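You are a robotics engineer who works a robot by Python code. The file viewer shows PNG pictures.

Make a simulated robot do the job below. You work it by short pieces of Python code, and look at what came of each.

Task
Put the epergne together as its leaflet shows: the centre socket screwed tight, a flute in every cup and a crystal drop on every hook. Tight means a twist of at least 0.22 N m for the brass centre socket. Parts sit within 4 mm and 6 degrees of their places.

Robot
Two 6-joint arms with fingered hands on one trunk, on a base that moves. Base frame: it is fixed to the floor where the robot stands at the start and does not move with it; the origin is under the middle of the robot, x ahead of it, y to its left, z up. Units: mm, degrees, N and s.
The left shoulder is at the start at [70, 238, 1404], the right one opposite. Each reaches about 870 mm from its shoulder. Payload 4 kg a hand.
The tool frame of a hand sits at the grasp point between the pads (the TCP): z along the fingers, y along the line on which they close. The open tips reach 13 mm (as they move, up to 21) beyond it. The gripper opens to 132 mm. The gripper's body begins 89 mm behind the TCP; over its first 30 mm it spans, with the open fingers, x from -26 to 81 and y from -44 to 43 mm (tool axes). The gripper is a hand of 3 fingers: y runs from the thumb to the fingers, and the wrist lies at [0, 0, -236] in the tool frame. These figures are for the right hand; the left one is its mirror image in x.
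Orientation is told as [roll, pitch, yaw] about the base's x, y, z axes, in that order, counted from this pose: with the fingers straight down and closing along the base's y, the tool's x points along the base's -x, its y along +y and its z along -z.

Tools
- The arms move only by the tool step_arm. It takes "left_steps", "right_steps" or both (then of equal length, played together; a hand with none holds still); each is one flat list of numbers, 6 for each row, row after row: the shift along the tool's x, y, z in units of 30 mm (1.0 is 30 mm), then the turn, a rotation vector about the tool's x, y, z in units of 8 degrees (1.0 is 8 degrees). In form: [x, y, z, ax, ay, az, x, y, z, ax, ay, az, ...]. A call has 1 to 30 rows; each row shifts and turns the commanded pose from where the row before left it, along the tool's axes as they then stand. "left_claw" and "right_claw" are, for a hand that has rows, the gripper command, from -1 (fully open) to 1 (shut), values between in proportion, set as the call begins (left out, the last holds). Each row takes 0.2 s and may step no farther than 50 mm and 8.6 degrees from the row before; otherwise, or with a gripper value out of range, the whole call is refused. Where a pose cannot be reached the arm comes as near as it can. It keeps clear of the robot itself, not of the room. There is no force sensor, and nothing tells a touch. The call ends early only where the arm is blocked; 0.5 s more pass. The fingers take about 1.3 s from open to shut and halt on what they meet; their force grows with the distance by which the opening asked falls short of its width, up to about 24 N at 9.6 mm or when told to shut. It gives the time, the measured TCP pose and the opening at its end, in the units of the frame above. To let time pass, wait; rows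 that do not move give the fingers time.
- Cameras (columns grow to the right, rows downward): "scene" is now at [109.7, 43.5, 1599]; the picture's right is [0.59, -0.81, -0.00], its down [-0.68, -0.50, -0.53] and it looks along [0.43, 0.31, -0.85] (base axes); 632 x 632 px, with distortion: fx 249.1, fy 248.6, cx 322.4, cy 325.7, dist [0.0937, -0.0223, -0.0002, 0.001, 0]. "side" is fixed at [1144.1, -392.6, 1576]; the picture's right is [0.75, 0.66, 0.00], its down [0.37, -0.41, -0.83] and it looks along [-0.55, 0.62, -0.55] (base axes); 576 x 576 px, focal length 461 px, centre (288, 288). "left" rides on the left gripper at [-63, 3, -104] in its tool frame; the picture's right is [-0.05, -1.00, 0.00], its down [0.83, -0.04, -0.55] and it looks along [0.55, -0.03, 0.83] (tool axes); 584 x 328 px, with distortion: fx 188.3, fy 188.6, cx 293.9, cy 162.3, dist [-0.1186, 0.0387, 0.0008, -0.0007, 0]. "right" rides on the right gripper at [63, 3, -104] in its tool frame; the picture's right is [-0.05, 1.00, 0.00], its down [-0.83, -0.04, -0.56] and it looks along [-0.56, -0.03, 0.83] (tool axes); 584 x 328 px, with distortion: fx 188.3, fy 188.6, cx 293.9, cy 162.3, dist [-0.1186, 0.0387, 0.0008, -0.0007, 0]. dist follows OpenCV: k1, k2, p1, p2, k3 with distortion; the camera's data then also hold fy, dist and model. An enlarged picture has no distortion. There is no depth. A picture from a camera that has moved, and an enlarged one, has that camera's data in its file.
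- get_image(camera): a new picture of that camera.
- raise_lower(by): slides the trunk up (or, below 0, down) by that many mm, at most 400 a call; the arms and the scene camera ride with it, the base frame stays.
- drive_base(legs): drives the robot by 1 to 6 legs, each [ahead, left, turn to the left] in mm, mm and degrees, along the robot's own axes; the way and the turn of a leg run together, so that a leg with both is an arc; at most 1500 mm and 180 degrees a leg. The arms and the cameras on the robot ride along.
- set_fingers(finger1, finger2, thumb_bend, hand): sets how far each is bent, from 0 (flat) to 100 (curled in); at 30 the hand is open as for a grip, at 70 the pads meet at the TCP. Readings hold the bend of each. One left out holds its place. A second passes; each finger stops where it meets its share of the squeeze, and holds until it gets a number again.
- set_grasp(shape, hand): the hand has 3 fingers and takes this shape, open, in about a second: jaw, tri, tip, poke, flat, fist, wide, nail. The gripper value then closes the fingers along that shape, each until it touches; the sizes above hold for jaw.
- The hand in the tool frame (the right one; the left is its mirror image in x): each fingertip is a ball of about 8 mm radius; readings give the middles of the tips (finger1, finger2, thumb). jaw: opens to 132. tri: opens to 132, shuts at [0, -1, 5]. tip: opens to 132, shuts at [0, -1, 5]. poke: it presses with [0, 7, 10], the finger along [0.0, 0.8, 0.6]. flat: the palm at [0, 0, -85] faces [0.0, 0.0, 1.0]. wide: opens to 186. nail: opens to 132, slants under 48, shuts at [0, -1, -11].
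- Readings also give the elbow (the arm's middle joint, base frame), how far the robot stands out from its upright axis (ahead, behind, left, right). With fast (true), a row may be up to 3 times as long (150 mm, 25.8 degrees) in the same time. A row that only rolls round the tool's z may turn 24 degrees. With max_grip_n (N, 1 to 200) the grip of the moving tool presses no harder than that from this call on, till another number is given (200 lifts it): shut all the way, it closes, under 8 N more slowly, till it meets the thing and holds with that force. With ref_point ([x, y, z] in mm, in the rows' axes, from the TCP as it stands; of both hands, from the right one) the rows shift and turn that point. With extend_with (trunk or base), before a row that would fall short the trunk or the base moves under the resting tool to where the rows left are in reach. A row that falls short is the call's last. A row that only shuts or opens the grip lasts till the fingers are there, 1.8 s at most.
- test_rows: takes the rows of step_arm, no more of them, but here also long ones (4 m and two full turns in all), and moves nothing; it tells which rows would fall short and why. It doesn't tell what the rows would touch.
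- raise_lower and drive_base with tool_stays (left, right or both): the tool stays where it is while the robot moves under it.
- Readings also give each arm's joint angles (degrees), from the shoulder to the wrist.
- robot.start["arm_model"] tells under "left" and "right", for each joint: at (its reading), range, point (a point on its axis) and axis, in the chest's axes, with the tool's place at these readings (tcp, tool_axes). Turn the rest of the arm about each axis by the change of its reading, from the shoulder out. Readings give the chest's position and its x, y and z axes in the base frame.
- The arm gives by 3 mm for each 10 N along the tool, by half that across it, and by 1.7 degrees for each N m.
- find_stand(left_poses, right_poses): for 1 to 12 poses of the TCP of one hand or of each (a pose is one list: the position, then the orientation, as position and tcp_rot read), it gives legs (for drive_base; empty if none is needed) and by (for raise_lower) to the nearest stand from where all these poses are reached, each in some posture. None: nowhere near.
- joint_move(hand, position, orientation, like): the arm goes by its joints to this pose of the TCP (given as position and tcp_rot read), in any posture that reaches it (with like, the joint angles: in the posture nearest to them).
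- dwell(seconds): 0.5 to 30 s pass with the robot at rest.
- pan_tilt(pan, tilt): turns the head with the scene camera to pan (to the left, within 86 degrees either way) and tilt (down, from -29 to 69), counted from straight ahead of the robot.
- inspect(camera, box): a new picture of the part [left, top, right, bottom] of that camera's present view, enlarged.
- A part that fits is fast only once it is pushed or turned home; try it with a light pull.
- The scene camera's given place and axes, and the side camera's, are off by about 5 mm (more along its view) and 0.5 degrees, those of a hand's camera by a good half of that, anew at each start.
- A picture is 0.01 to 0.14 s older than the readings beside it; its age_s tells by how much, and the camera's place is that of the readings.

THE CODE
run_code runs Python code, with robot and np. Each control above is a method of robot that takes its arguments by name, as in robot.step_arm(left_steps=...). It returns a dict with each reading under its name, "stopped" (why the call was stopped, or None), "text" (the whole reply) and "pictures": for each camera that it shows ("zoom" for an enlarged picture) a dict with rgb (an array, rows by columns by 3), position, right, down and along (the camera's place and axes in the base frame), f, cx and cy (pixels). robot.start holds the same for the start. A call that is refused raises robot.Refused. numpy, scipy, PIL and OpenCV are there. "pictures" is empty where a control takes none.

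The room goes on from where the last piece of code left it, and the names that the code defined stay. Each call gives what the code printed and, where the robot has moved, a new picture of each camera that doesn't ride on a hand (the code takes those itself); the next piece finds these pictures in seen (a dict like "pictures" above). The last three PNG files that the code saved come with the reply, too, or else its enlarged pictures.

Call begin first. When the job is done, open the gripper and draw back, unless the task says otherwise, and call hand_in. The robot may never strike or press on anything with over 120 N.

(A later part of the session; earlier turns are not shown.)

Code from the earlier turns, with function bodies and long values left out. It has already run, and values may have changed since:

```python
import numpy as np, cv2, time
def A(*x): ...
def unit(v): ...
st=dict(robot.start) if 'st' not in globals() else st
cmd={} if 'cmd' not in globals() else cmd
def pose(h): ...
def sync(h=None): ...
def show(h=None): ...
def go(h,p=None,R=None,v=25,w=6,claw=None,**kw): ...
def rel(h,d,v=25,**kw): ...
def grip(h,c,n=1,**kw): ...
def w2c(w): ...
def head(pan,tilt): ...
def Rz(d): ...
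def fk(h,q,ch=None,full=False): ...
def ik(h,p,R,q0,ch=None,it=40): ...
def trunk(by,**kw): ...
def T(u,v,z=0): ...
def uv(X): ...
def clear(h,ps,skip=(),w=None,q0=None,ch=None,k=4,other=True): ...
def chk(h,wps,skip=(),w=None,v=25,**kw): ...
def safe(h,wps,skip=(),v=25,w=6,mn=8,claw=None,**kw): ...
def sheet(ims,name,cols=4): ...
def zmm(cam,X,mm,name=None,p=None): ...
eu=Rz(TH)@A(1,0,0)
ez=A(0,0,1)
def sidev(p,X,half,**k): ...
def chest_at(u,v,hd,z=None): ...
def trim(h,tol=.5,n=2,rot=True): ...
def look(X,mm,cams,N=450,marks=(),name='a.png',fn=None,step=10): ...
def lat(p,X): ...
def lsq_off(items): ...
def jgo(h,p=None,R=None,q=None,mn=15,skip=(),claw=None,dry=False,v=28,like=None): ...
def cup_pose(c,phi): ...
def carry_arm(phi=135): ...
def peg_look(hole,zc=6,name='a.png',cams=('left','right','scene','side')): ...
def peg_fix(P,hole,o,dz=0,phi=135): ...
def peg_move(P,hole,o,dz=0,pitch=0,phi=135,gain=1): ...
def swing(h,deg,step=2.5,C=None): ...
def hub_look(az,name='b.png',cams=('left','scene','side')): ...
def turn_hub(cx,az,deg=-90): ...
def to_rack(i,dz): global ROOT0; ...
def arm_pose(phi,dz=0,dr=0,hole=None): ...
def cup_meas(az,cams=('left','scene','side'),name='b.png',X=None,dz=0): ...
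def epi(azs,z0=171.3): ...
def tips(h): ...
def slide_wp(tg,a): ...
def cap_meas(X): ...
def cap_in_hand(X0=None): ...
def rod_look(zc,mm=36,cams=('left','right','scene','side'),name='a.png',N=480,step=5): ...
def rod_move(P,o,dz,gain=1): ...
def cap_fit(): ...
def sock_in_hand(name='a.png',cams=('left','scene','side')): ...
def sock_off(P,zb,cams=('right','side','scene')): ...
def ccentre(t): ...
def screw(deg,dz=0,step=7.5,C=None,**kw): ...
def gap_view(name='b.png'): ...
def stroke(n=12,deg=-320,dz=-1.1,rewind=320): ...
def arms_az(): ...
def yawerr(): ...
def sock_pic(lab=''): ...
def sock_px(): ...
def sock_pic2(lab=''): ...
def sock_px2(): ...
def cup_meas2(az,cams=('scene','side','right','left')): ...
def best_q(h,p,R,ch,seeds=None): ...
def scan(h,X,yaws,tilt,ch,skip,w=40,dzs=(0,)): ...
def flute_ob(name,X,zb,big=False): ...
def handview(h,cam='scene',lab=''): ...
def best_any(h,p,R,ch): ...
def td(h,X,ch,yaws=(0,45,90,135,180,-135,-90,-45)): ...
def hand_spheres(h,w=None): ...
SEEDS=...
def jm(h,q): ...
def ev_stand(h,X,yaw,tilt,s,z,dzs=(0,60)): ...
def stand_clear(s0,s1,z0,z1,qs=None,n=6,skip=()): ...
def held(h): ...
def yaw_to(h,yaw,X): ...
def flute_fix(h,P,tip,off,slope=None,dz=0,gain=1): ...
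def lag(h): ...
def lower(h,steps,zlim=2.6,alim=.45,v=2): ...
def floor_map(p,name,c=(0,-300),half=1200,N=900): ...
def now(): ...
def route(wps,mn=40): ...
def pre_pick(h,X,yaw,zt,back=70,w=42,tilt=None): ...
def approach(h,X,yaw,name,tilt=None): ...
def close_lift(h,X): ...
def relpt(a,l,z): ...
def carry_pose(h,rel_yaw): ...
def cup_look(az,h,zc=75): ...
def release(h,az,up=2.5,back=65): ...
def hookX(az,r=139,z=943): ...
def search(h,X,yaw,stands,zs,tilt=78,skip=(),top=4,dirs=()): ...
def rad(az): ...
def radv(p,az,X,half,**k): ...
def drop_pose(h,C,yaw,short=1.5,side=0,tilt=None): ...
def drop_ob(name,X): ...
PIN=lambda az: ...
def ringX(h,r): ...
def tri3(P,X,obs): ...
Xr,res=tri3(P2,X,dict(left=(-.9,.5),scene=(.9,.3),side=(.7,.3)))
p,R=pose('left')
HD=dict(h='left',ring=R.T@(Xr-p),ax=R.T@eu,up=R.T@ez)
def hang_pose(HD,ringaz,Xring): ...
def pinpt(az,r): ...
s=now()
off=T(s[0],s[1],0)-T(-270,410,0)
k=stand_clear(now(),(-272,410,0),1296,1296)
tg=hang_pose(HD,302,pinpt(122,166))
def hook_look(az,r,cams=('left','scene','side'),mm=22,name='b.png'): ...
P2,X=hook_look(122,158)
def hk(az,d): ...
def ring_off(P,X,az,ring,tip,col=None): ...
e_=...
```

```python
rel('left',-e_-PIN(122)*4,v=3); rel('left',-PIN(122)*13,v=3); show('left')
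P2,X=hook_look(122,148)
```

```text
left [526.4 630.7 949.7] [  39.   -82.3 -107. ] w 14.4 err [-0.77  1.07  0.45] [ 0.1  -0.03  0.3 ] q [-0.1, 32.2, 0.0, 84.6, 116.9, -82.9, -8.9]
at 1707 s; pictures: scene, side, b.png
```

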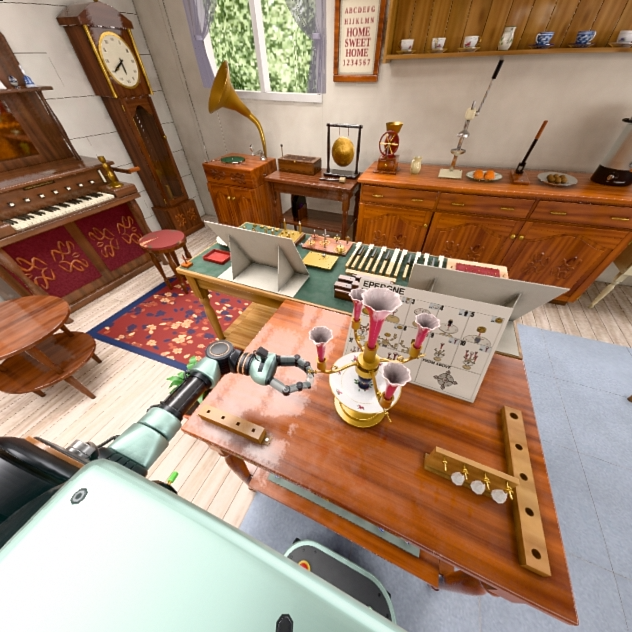

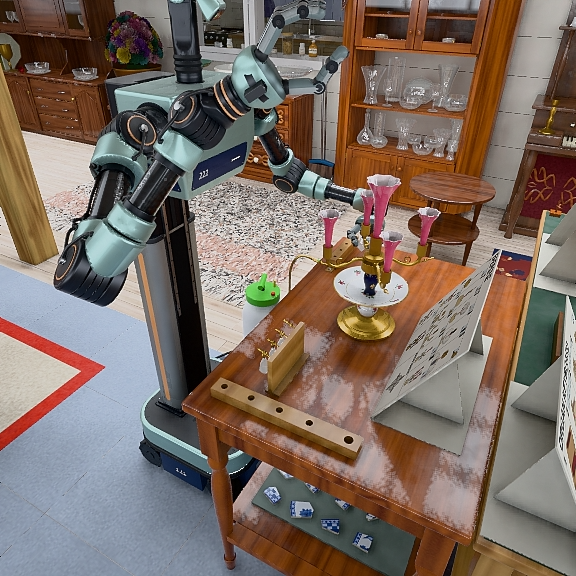

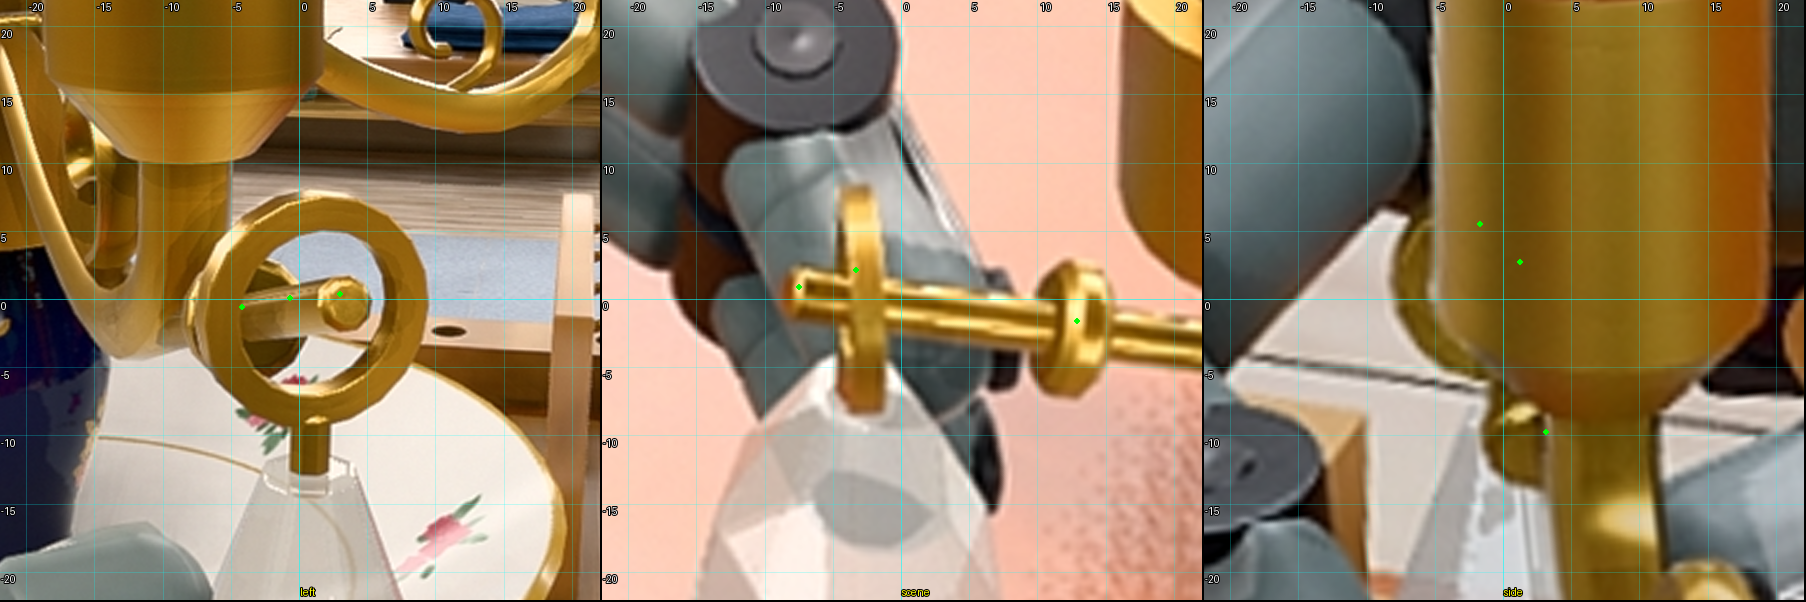

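```python
rel('left',-PIN(122)*9-ez*1.5,v=3); rel('left',-ez*1.8,v=2); show('left')
P2,X=hook_look(122,141,name='a.png')
grip('left',1,2,max_grip_n=3); grip('left',w2c(24),3); grip('left',w2c(36),3); robot.dwell(seconds=1.5)
P3,X=hook_look(122,141)
```

```text
left [532.5 623.2 942.2] [  39.1  -82.3 -107.3] w 16.4 err [-0.67 -0.39 -0.82] [ 0.09 -0.04  0.1 ] q [0.8, 30.4, 0.0, 83.5, 115.1, -83.3, -9.2]
at 1714 s; pictures: scene, side, a.png, b.png
```

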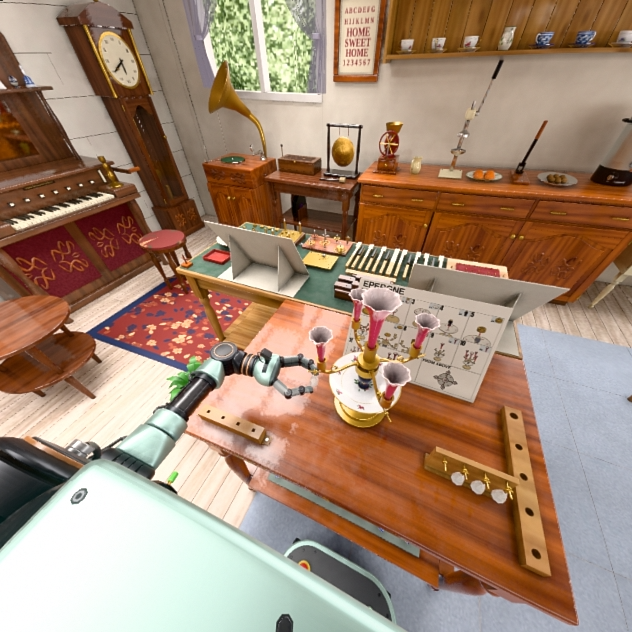

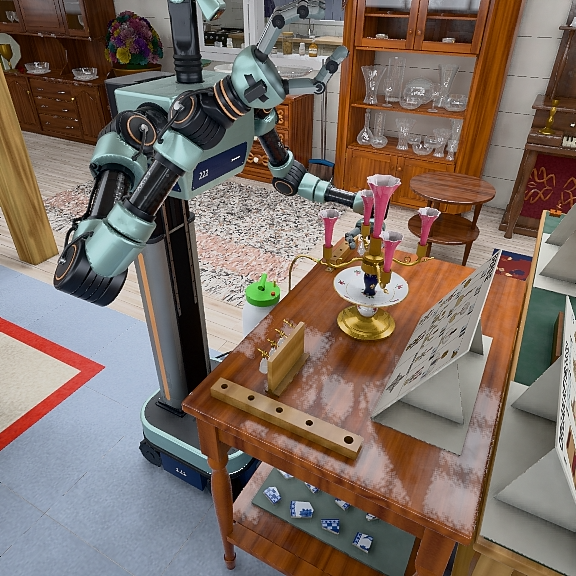

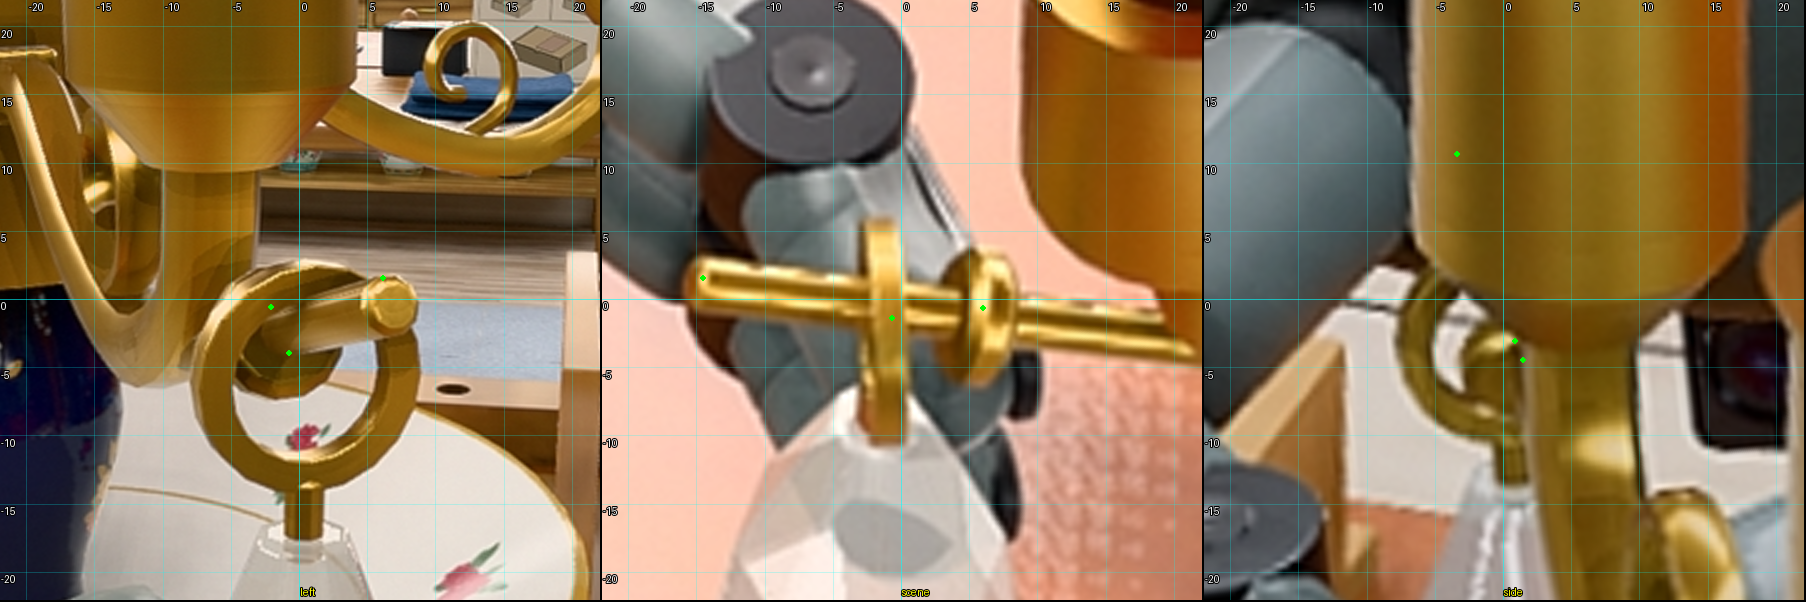

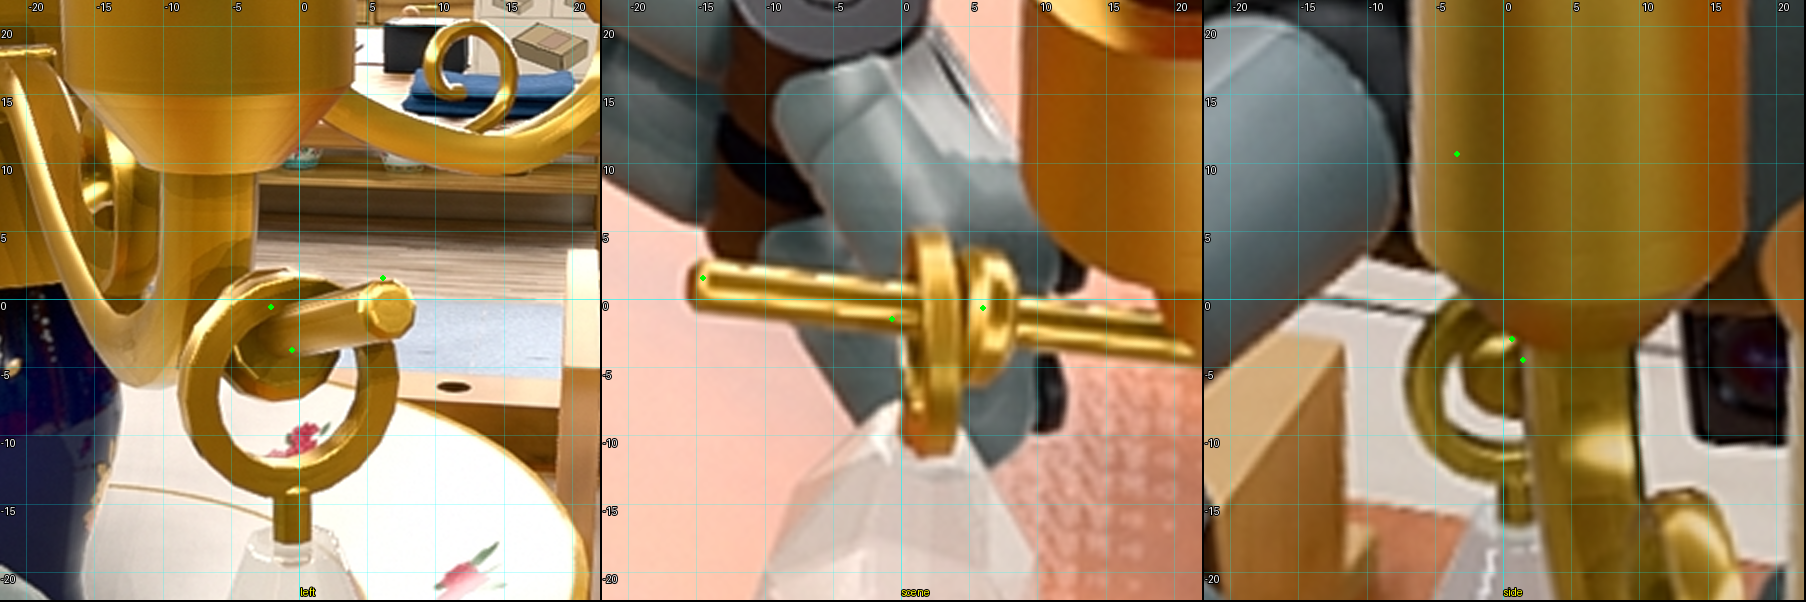

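```python
sync('left'); p,R=cmd['left']; b=unit(A(R[0,2],R[1,2],0))
drop_ob('hd122',hookX(122,139,940.5))
chk('left',[(p-b*70,None)],v=6); safe('left',[(p-b*70,None)],v=10,mn=1)
P=look(hookX(122,139,955),45,('left','scene','side'),N=600,name='a.png',step=5,fn=sidev)
CH=hookX(122,139,940.5)
search('left',CH,9.5,[(u,v,hd) for u in (-380,-450) for v in (150,220,290) for hd in (0,15)],(1180,1240),tilt=80,skip=('hd',),dirs=(hookX(122,175)-hookX(122),-rad(9.5)*55),top=8)
```

```text
left q [  1.  38.   0.  75. 123. -88. -15.] err 0.1 margin 26.5 jump 1.1 [('hd122b', (7, 'f', 0)), ('hd122a', (8, 'f', 0)), ('hd122c', (9, 'f', 0)), ('E1h', (22, 'f', 0))]
   25 (-380, 150, 15) 1180 [  6.  18.   0. 109.  18. -34.  91.] [('E1h', (23, 'th', 0)), ('E1b', (24, 'th', 0))]
   21 (-450, 220, 0) 1180 [  1.  27.   0. 112.  -6. -36. 123.] [('E1h', (23, 'th', 0)), ('E1b', (24, 'th', 0))]
   20 (-450, 150, 15) 1180 [ 18.  10.   0.  95.  19. -33.  82.] [('E1h', (23, 'th', 0)), ('E1b', (24, 'th', 0))]
   20 (-450, 220, 0) 1240 [ -2.  23.   0. 105. -12. -27. 125.] [('E1h', (23, 'th', 0)), ('E1b', (24, 'th', 0))]
   19 (-450, 290, 0) 1180 [  2.   9.   0. 115. -11. -39. 110.] [('E1h', (23, 'th', 0)), ('E1b', (24, 'th', 0))]
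   18 (-450, 150, 15) 1240 [ 15.   9.   0.  87.  24. -23.  75.] [('E1h', (23, 'th', 0)), ('E1b', (24, 'th', 0))]
   17 (-380, 150, 15) 1240 [  3.  15.   0. 101.  22. -24.  84.] [('E1h', (23, 'th', 0)), ('E1b', (24, 'th', 0))]
   17 (-450, 290, 0) 1240 [ -1.   8.   0. 107. -17. -29. 114.] [('E1h', (23, 'th', 0)), ('E1b', (24, 'th', 0))]
at 1716 s; pictures: scene, side, a.png
```

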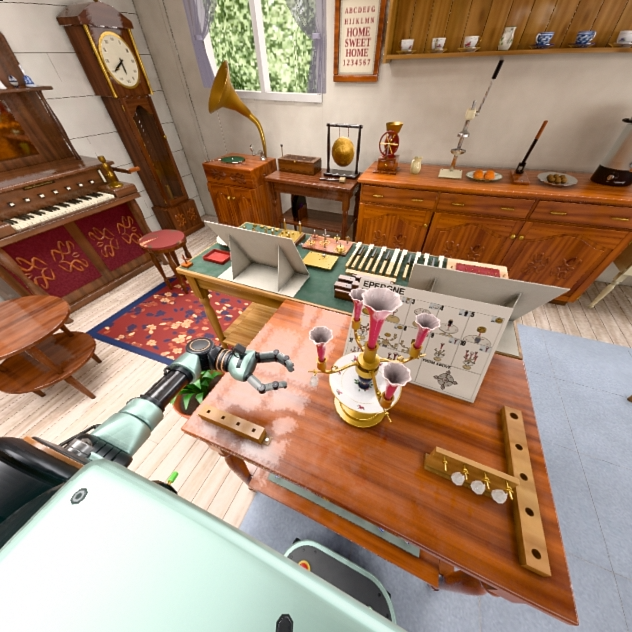

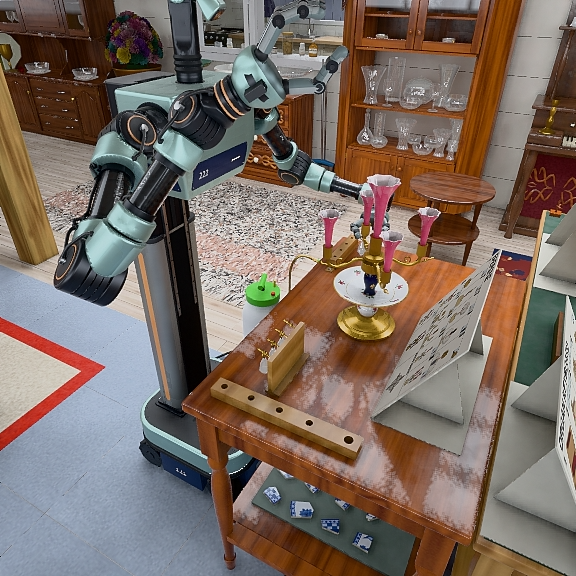

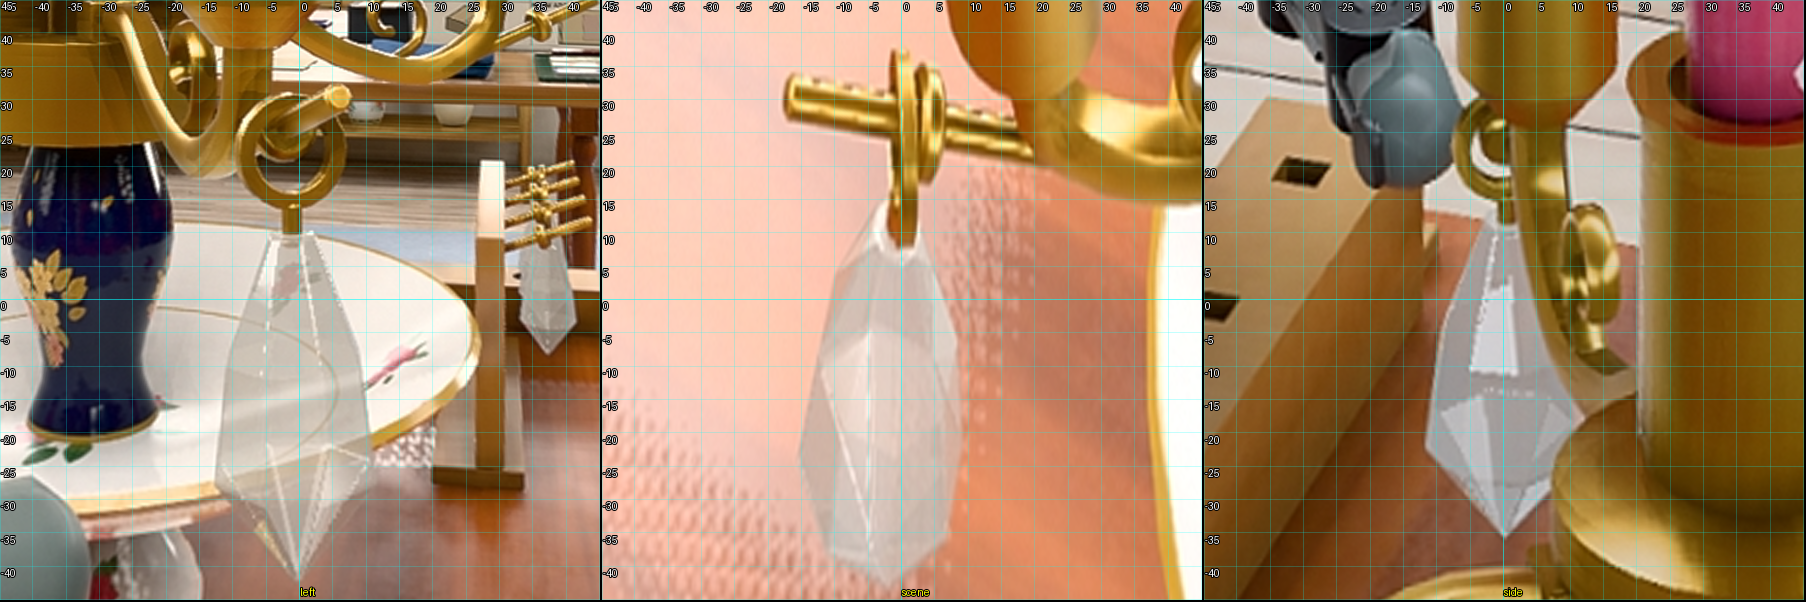

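```python
ims=[]; X=hookX(122,139,955)
for i in range(6):
    robot.dwell(seconds=[.55,.6,.7,2.1,4.3,6.2][i]); z=zmm('scene',X,50); ims.append(sidev(z,X,45,N=450,step=5,lab=str(i)))
sheet(ims,'a.png',3)
```

```text
at 1731 s; pictures: scene, side, a.png
```

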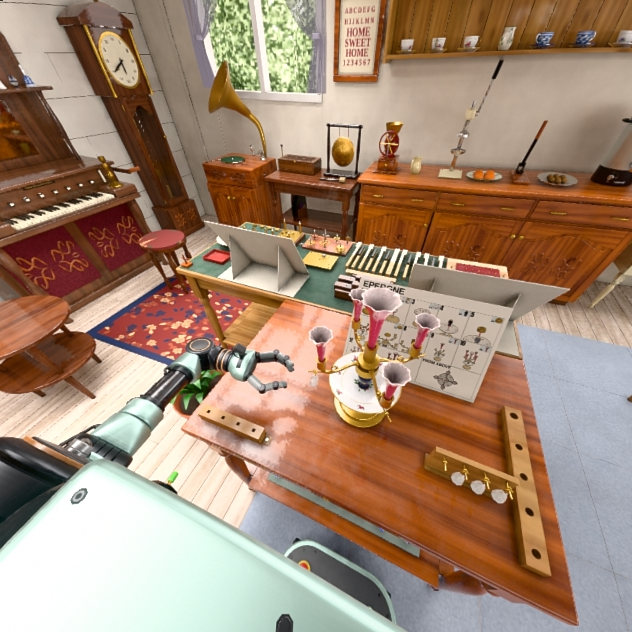

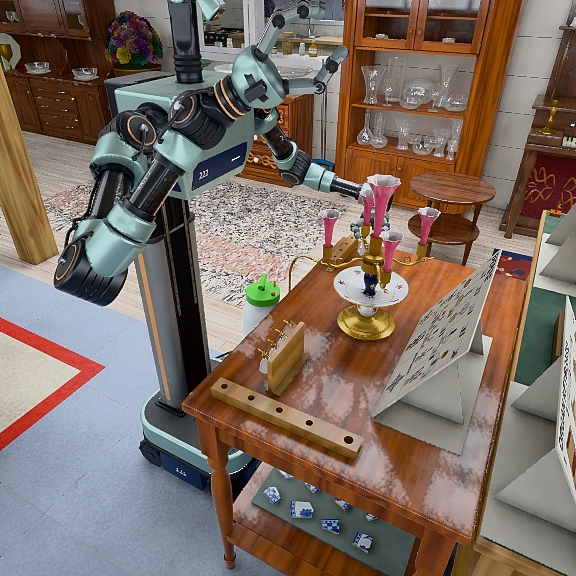

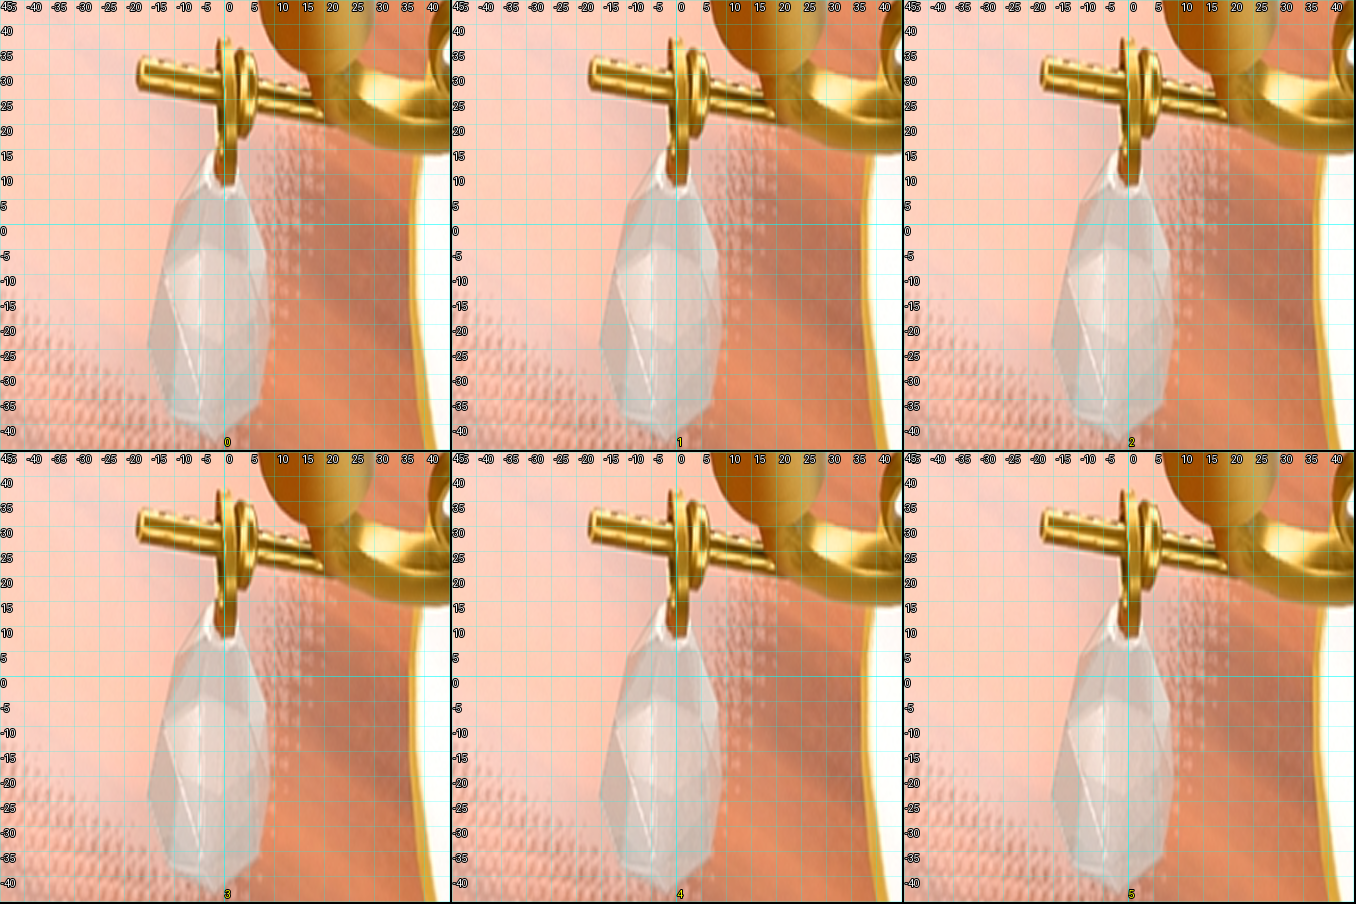

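```python
d,r_=lsq_off([(lat(P['left'],X),-.8),(lat(P['scene'],X),-2.3),(lat(P['side'],X),.2)]); CH=hookX(122,139,940)+d; print(uv(CH),hk(122,d),r_)
drop_ob('hd122',CH)
SC=(-380,150,15); ZC=1185
p,R=drop_pose('left',CH,9.5,short=0,tilt=80); b=unit(A(R[0,2],R[1,2],0))
ch=chest_at(*SC,ZC); q=best_q('left',p,R,ch,SEEDS); q2,e=ik('left',p-b*65,R,q,ch); print(q.round(),q2.round(),e)
route([(-500,400,0)])
jgo('left',q=q2,dry=True)
```

```text
[186.54 602.7  940.  ] [ 2.1 -1.2  0. ] [0.48 0.07 0.47]
[  6.  18.   0. 108.  19. -33.  86.] [ -7.  26.   0. 120.  12. -31. 100.] 0.0007621958170262117
None [-84.6, 264.9, 12.6]
stand [-496.8  397.9   -0.2]
left [ -7.  26.   0. 120.  12. -31. 100.] [ 103.2   694.06 1051.59] (np.float64(0.0), np.float64(23.8), np.float64(5.8)) [('armrack', (26, 'f', 9)), ('armtab', (46, 'f', 8)), ('table', (55, 'f', 8)), ('E1h', (84, 'th', 18))]
at 1733 s; pictures: scene, side
```

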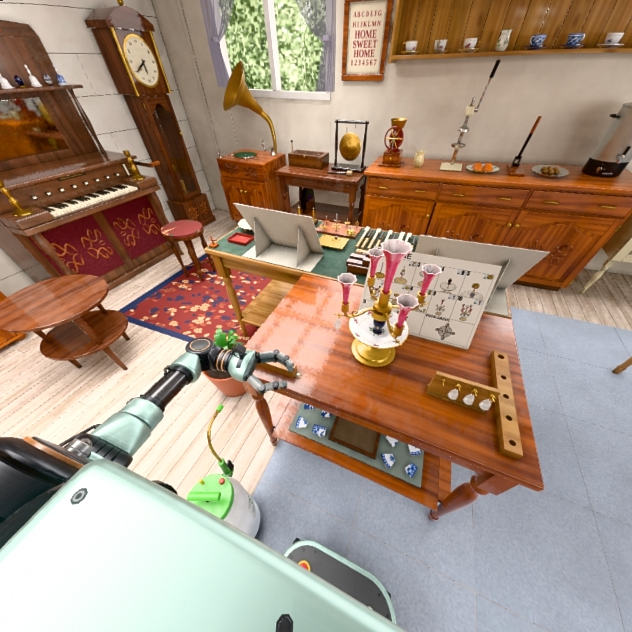

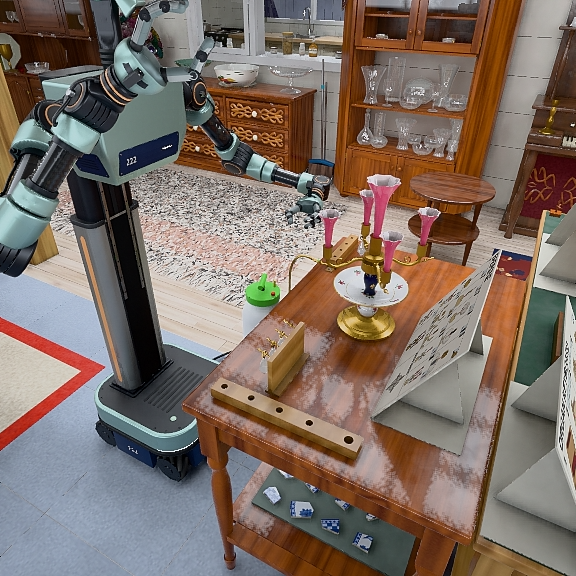

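```python
tg=fk('left',q2); chk('left',[tg]); safe('left',[tg],v=22,mn=50); show('left')
route([(-500,150,15)])
s=now(); k=stand_clear(s,s,1296,ZC,n=10); print(k); assert min(k[h][1][0] for h in k)>40
trunk(ZC-st['chest position'][2]); head(25,35)
route([SC],mn=20); show('left'); print(uv(held('left')))
P=look(CH+ez*12,45,('left','scene','side'),N=600,name='a.png',step=5,fn=sidev)
```

```text
left q [ -7.  26.   0. 120.  12. -31. 100.] err 0.1 margin 23.8 jump 33.0 [('E1h', (97, 'th', 13)), ('fl122_2', (99, 'th', 13)), ('E1cup', (104, 'th', 13)), ('fl122_0', (104, 'th', 13))]
left [ 435.7  687.6 1053.2] [ 26.2 -78.8 -19.1] w 35.5 err [0.83 0.92 1.61] [ 0.03 -0.07  0.25] q [-6.8, 26.4, 0.0, 120.8, 11.7, -31.9, 100.6]
None [-29.0, 26.3, 28.1]
stand [-495.4  152.9   15.3]
{'left': ('armrack', (138, 'f', 0)), 'right': ('table', (355, 'elbow', 0))}
None [86.7, 45.9, 28.0]
stand [-378.3  146.3   15.2]
left [471.4 591.6 941.9] [ 26.2 -78.8  -4. ] w 35.5 err [0. 0. 0.] [0. 0. 0.] q [-6.9, 26.3, 0.0, 120.9, 11.7, -31.9, 100.6]
[121.64 593.93 941.2 ]
at 1744 s; pictures: scene, side, a.png
```

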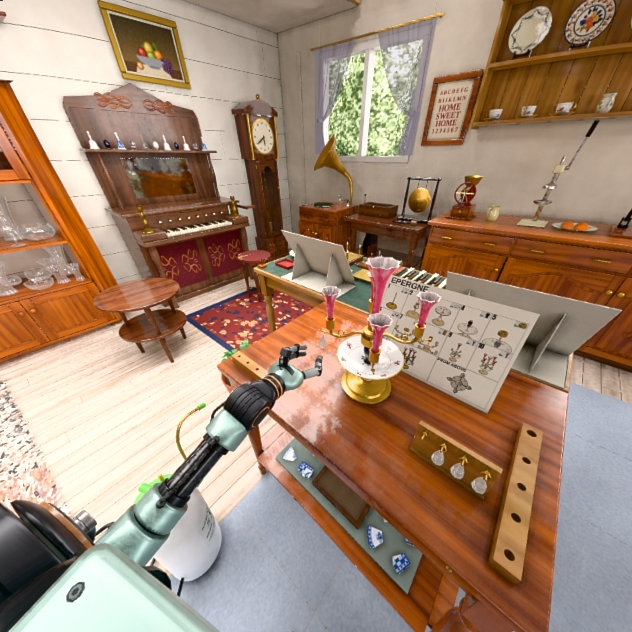

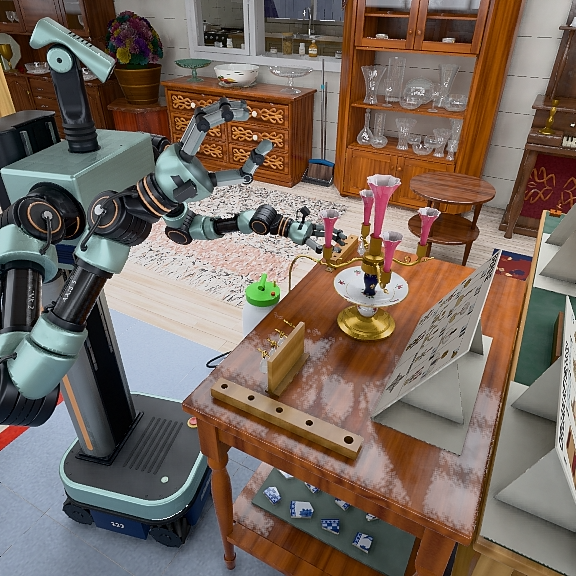

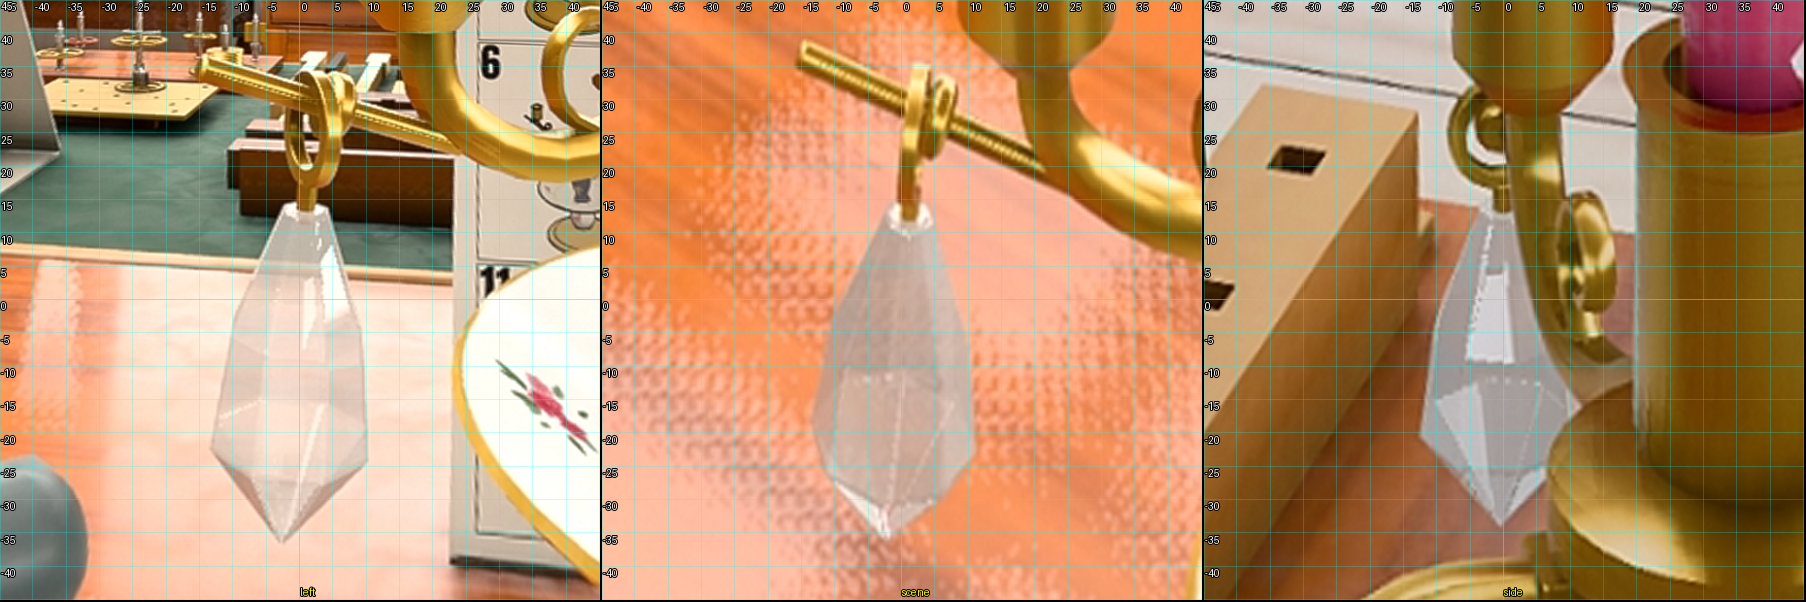

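```python
X=CH+ez*12
d,r_=lsq_off([(lat(P['left'],X),-.8),(lat(P['scene'],X),-.7),(lat(P['side'],X),-.5)]); C=CH+d; print(uv(C),r_)
p,R=drop_pose('left',C,9.5,short=0,tilt=80); Rr=R@Rz(3.5); b=unit(A(R[0,2],R[1,2],0))
print(clear('left',[(p,Rr)],k=5))
safe('left',[(p-b*45,Rr),(p-b*15,Rr)],v=10,mn=3,claw=w2c(34)); sync('left'); go('left',p,Rr,v=5); show('left')
P=look(C+ez*12,42,('left','scene','side'),N=600,name='b.png',marks=list(tips('left')),step=5)
```

```text
[185.91 603.27 940.  ] [ 0.13 -0.14  0.07]
[('hd122a', (6, 'th', 0)), ('hd122b', (7, 'f', 0)), ('hd122c', (8, 'f', 0)), ('plate', (23, 'th', 0)), ('E1h', (23, 'f', 0))]
left [530.5 614.5 942.1] [ 40.  -76.5 -18.2] w 33.8 err [-1.04 -0.28  1.32] [0.13 0.38 0.24] q [5.2, 18.0, 0.0, 109.4, 18.0, -33.8, 82.7]
at 1747 s; pictures: scene, side, b.png
```

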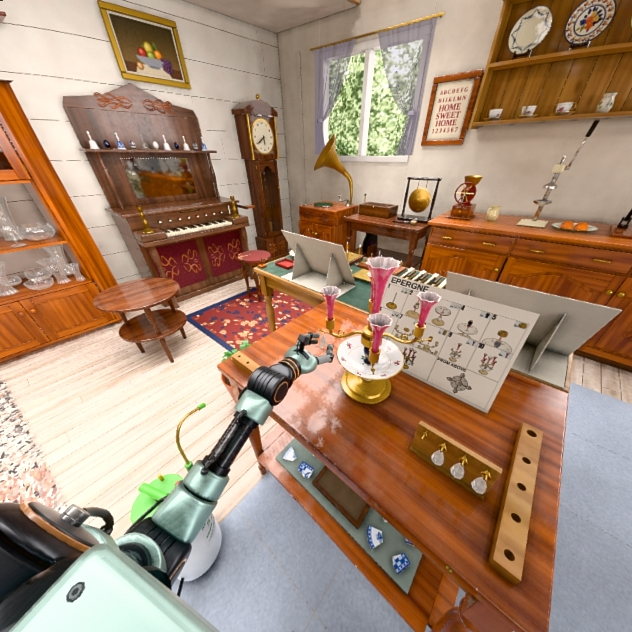

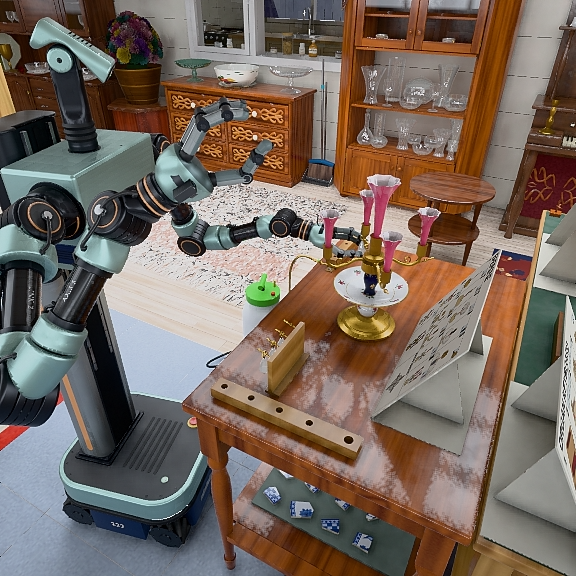

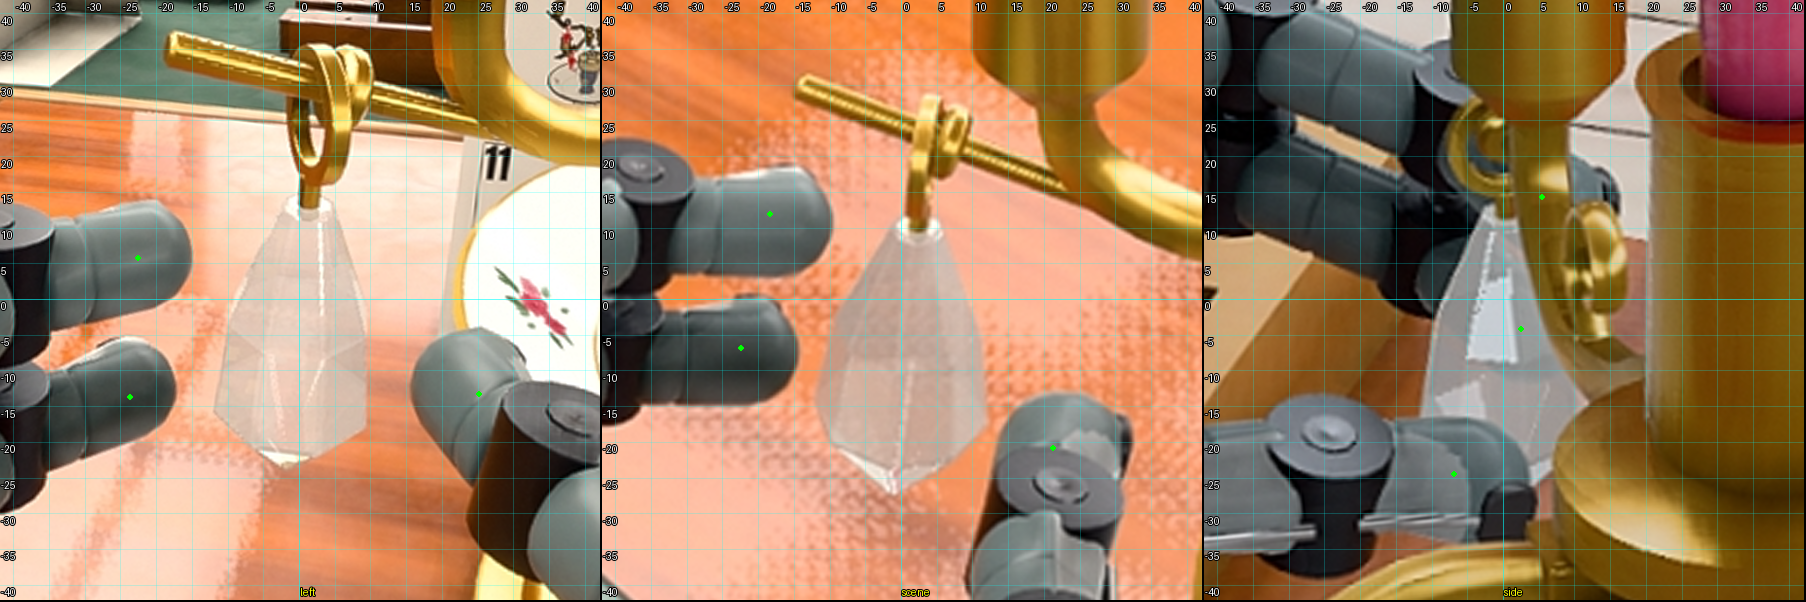

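```python
rel('left',-ez*2.5+b*1+R[:,1]*.5,v=2)
grip('left',1,7,max_grip_n=4); print(st['left_width'],st['left_fingertips'])
grip('left',1,3,max_grip_n=10); print(st['left_width'],st['left_fingertips']); show('left')
P=look(C+ez*12,42,('left','scene','side'),N=600,name='b.png',marks=list(tips('left')),step=5)
```

```text
18.5 [[-11.4, 17.6, 5.0], [12.5, 16.4, 5.1], [-0.2, -17.8, 3.9]]
17.3 [[-12.5, 15.9, 5.2], [12.5, 16.4, 5.1], [0.0, -16.4, 3.3]]
left [531.1 616.7 939.1] [ 39.7 -76.5 -18. ] w 17.3 err [-1.18  1.08  0.78] [0.07 0.4  0.15] q [5.3, 17.8, 0.0, 108.8, 18.2, -33.4, 82.4]
at 1752 s; pictures: scene, side, b.png
```

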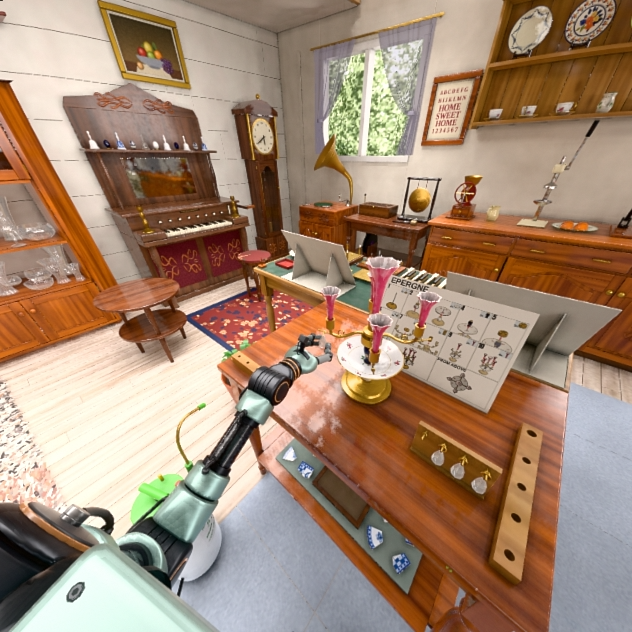

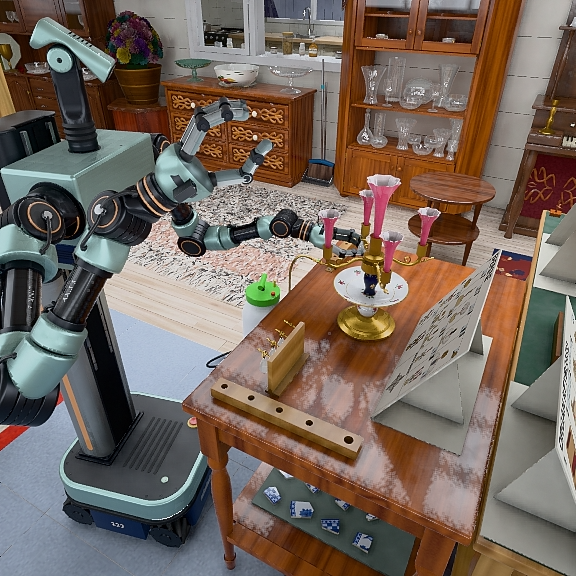

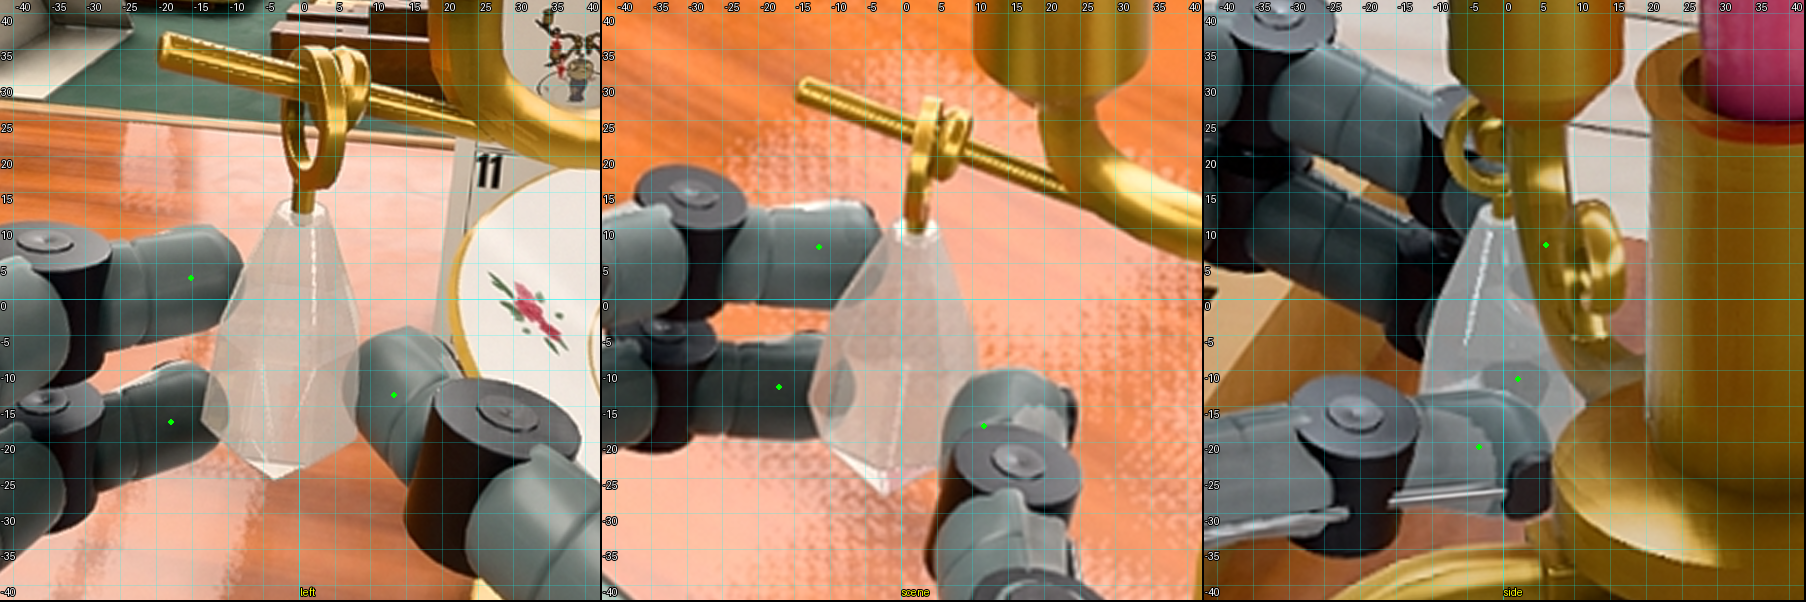

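```python
rel('left',PIN(122)*4+ez*2,v=1.5); show('left')
P=look(C+ez*12,42,('left','scene','side'),N=600,name='b.png',step=5)
```

```text
left [529.9 618.4 941.1] [ 39.7 -76.5 -18. ] w 17.4 err [ 0.29  0.09 -0.53] [0.07 0.4  0.15] q [5.3, 18.8, 0.0, 109.0, 18.6, -33.5, 83.0]
at 1753 s; pictures: scene, side, b.png
```

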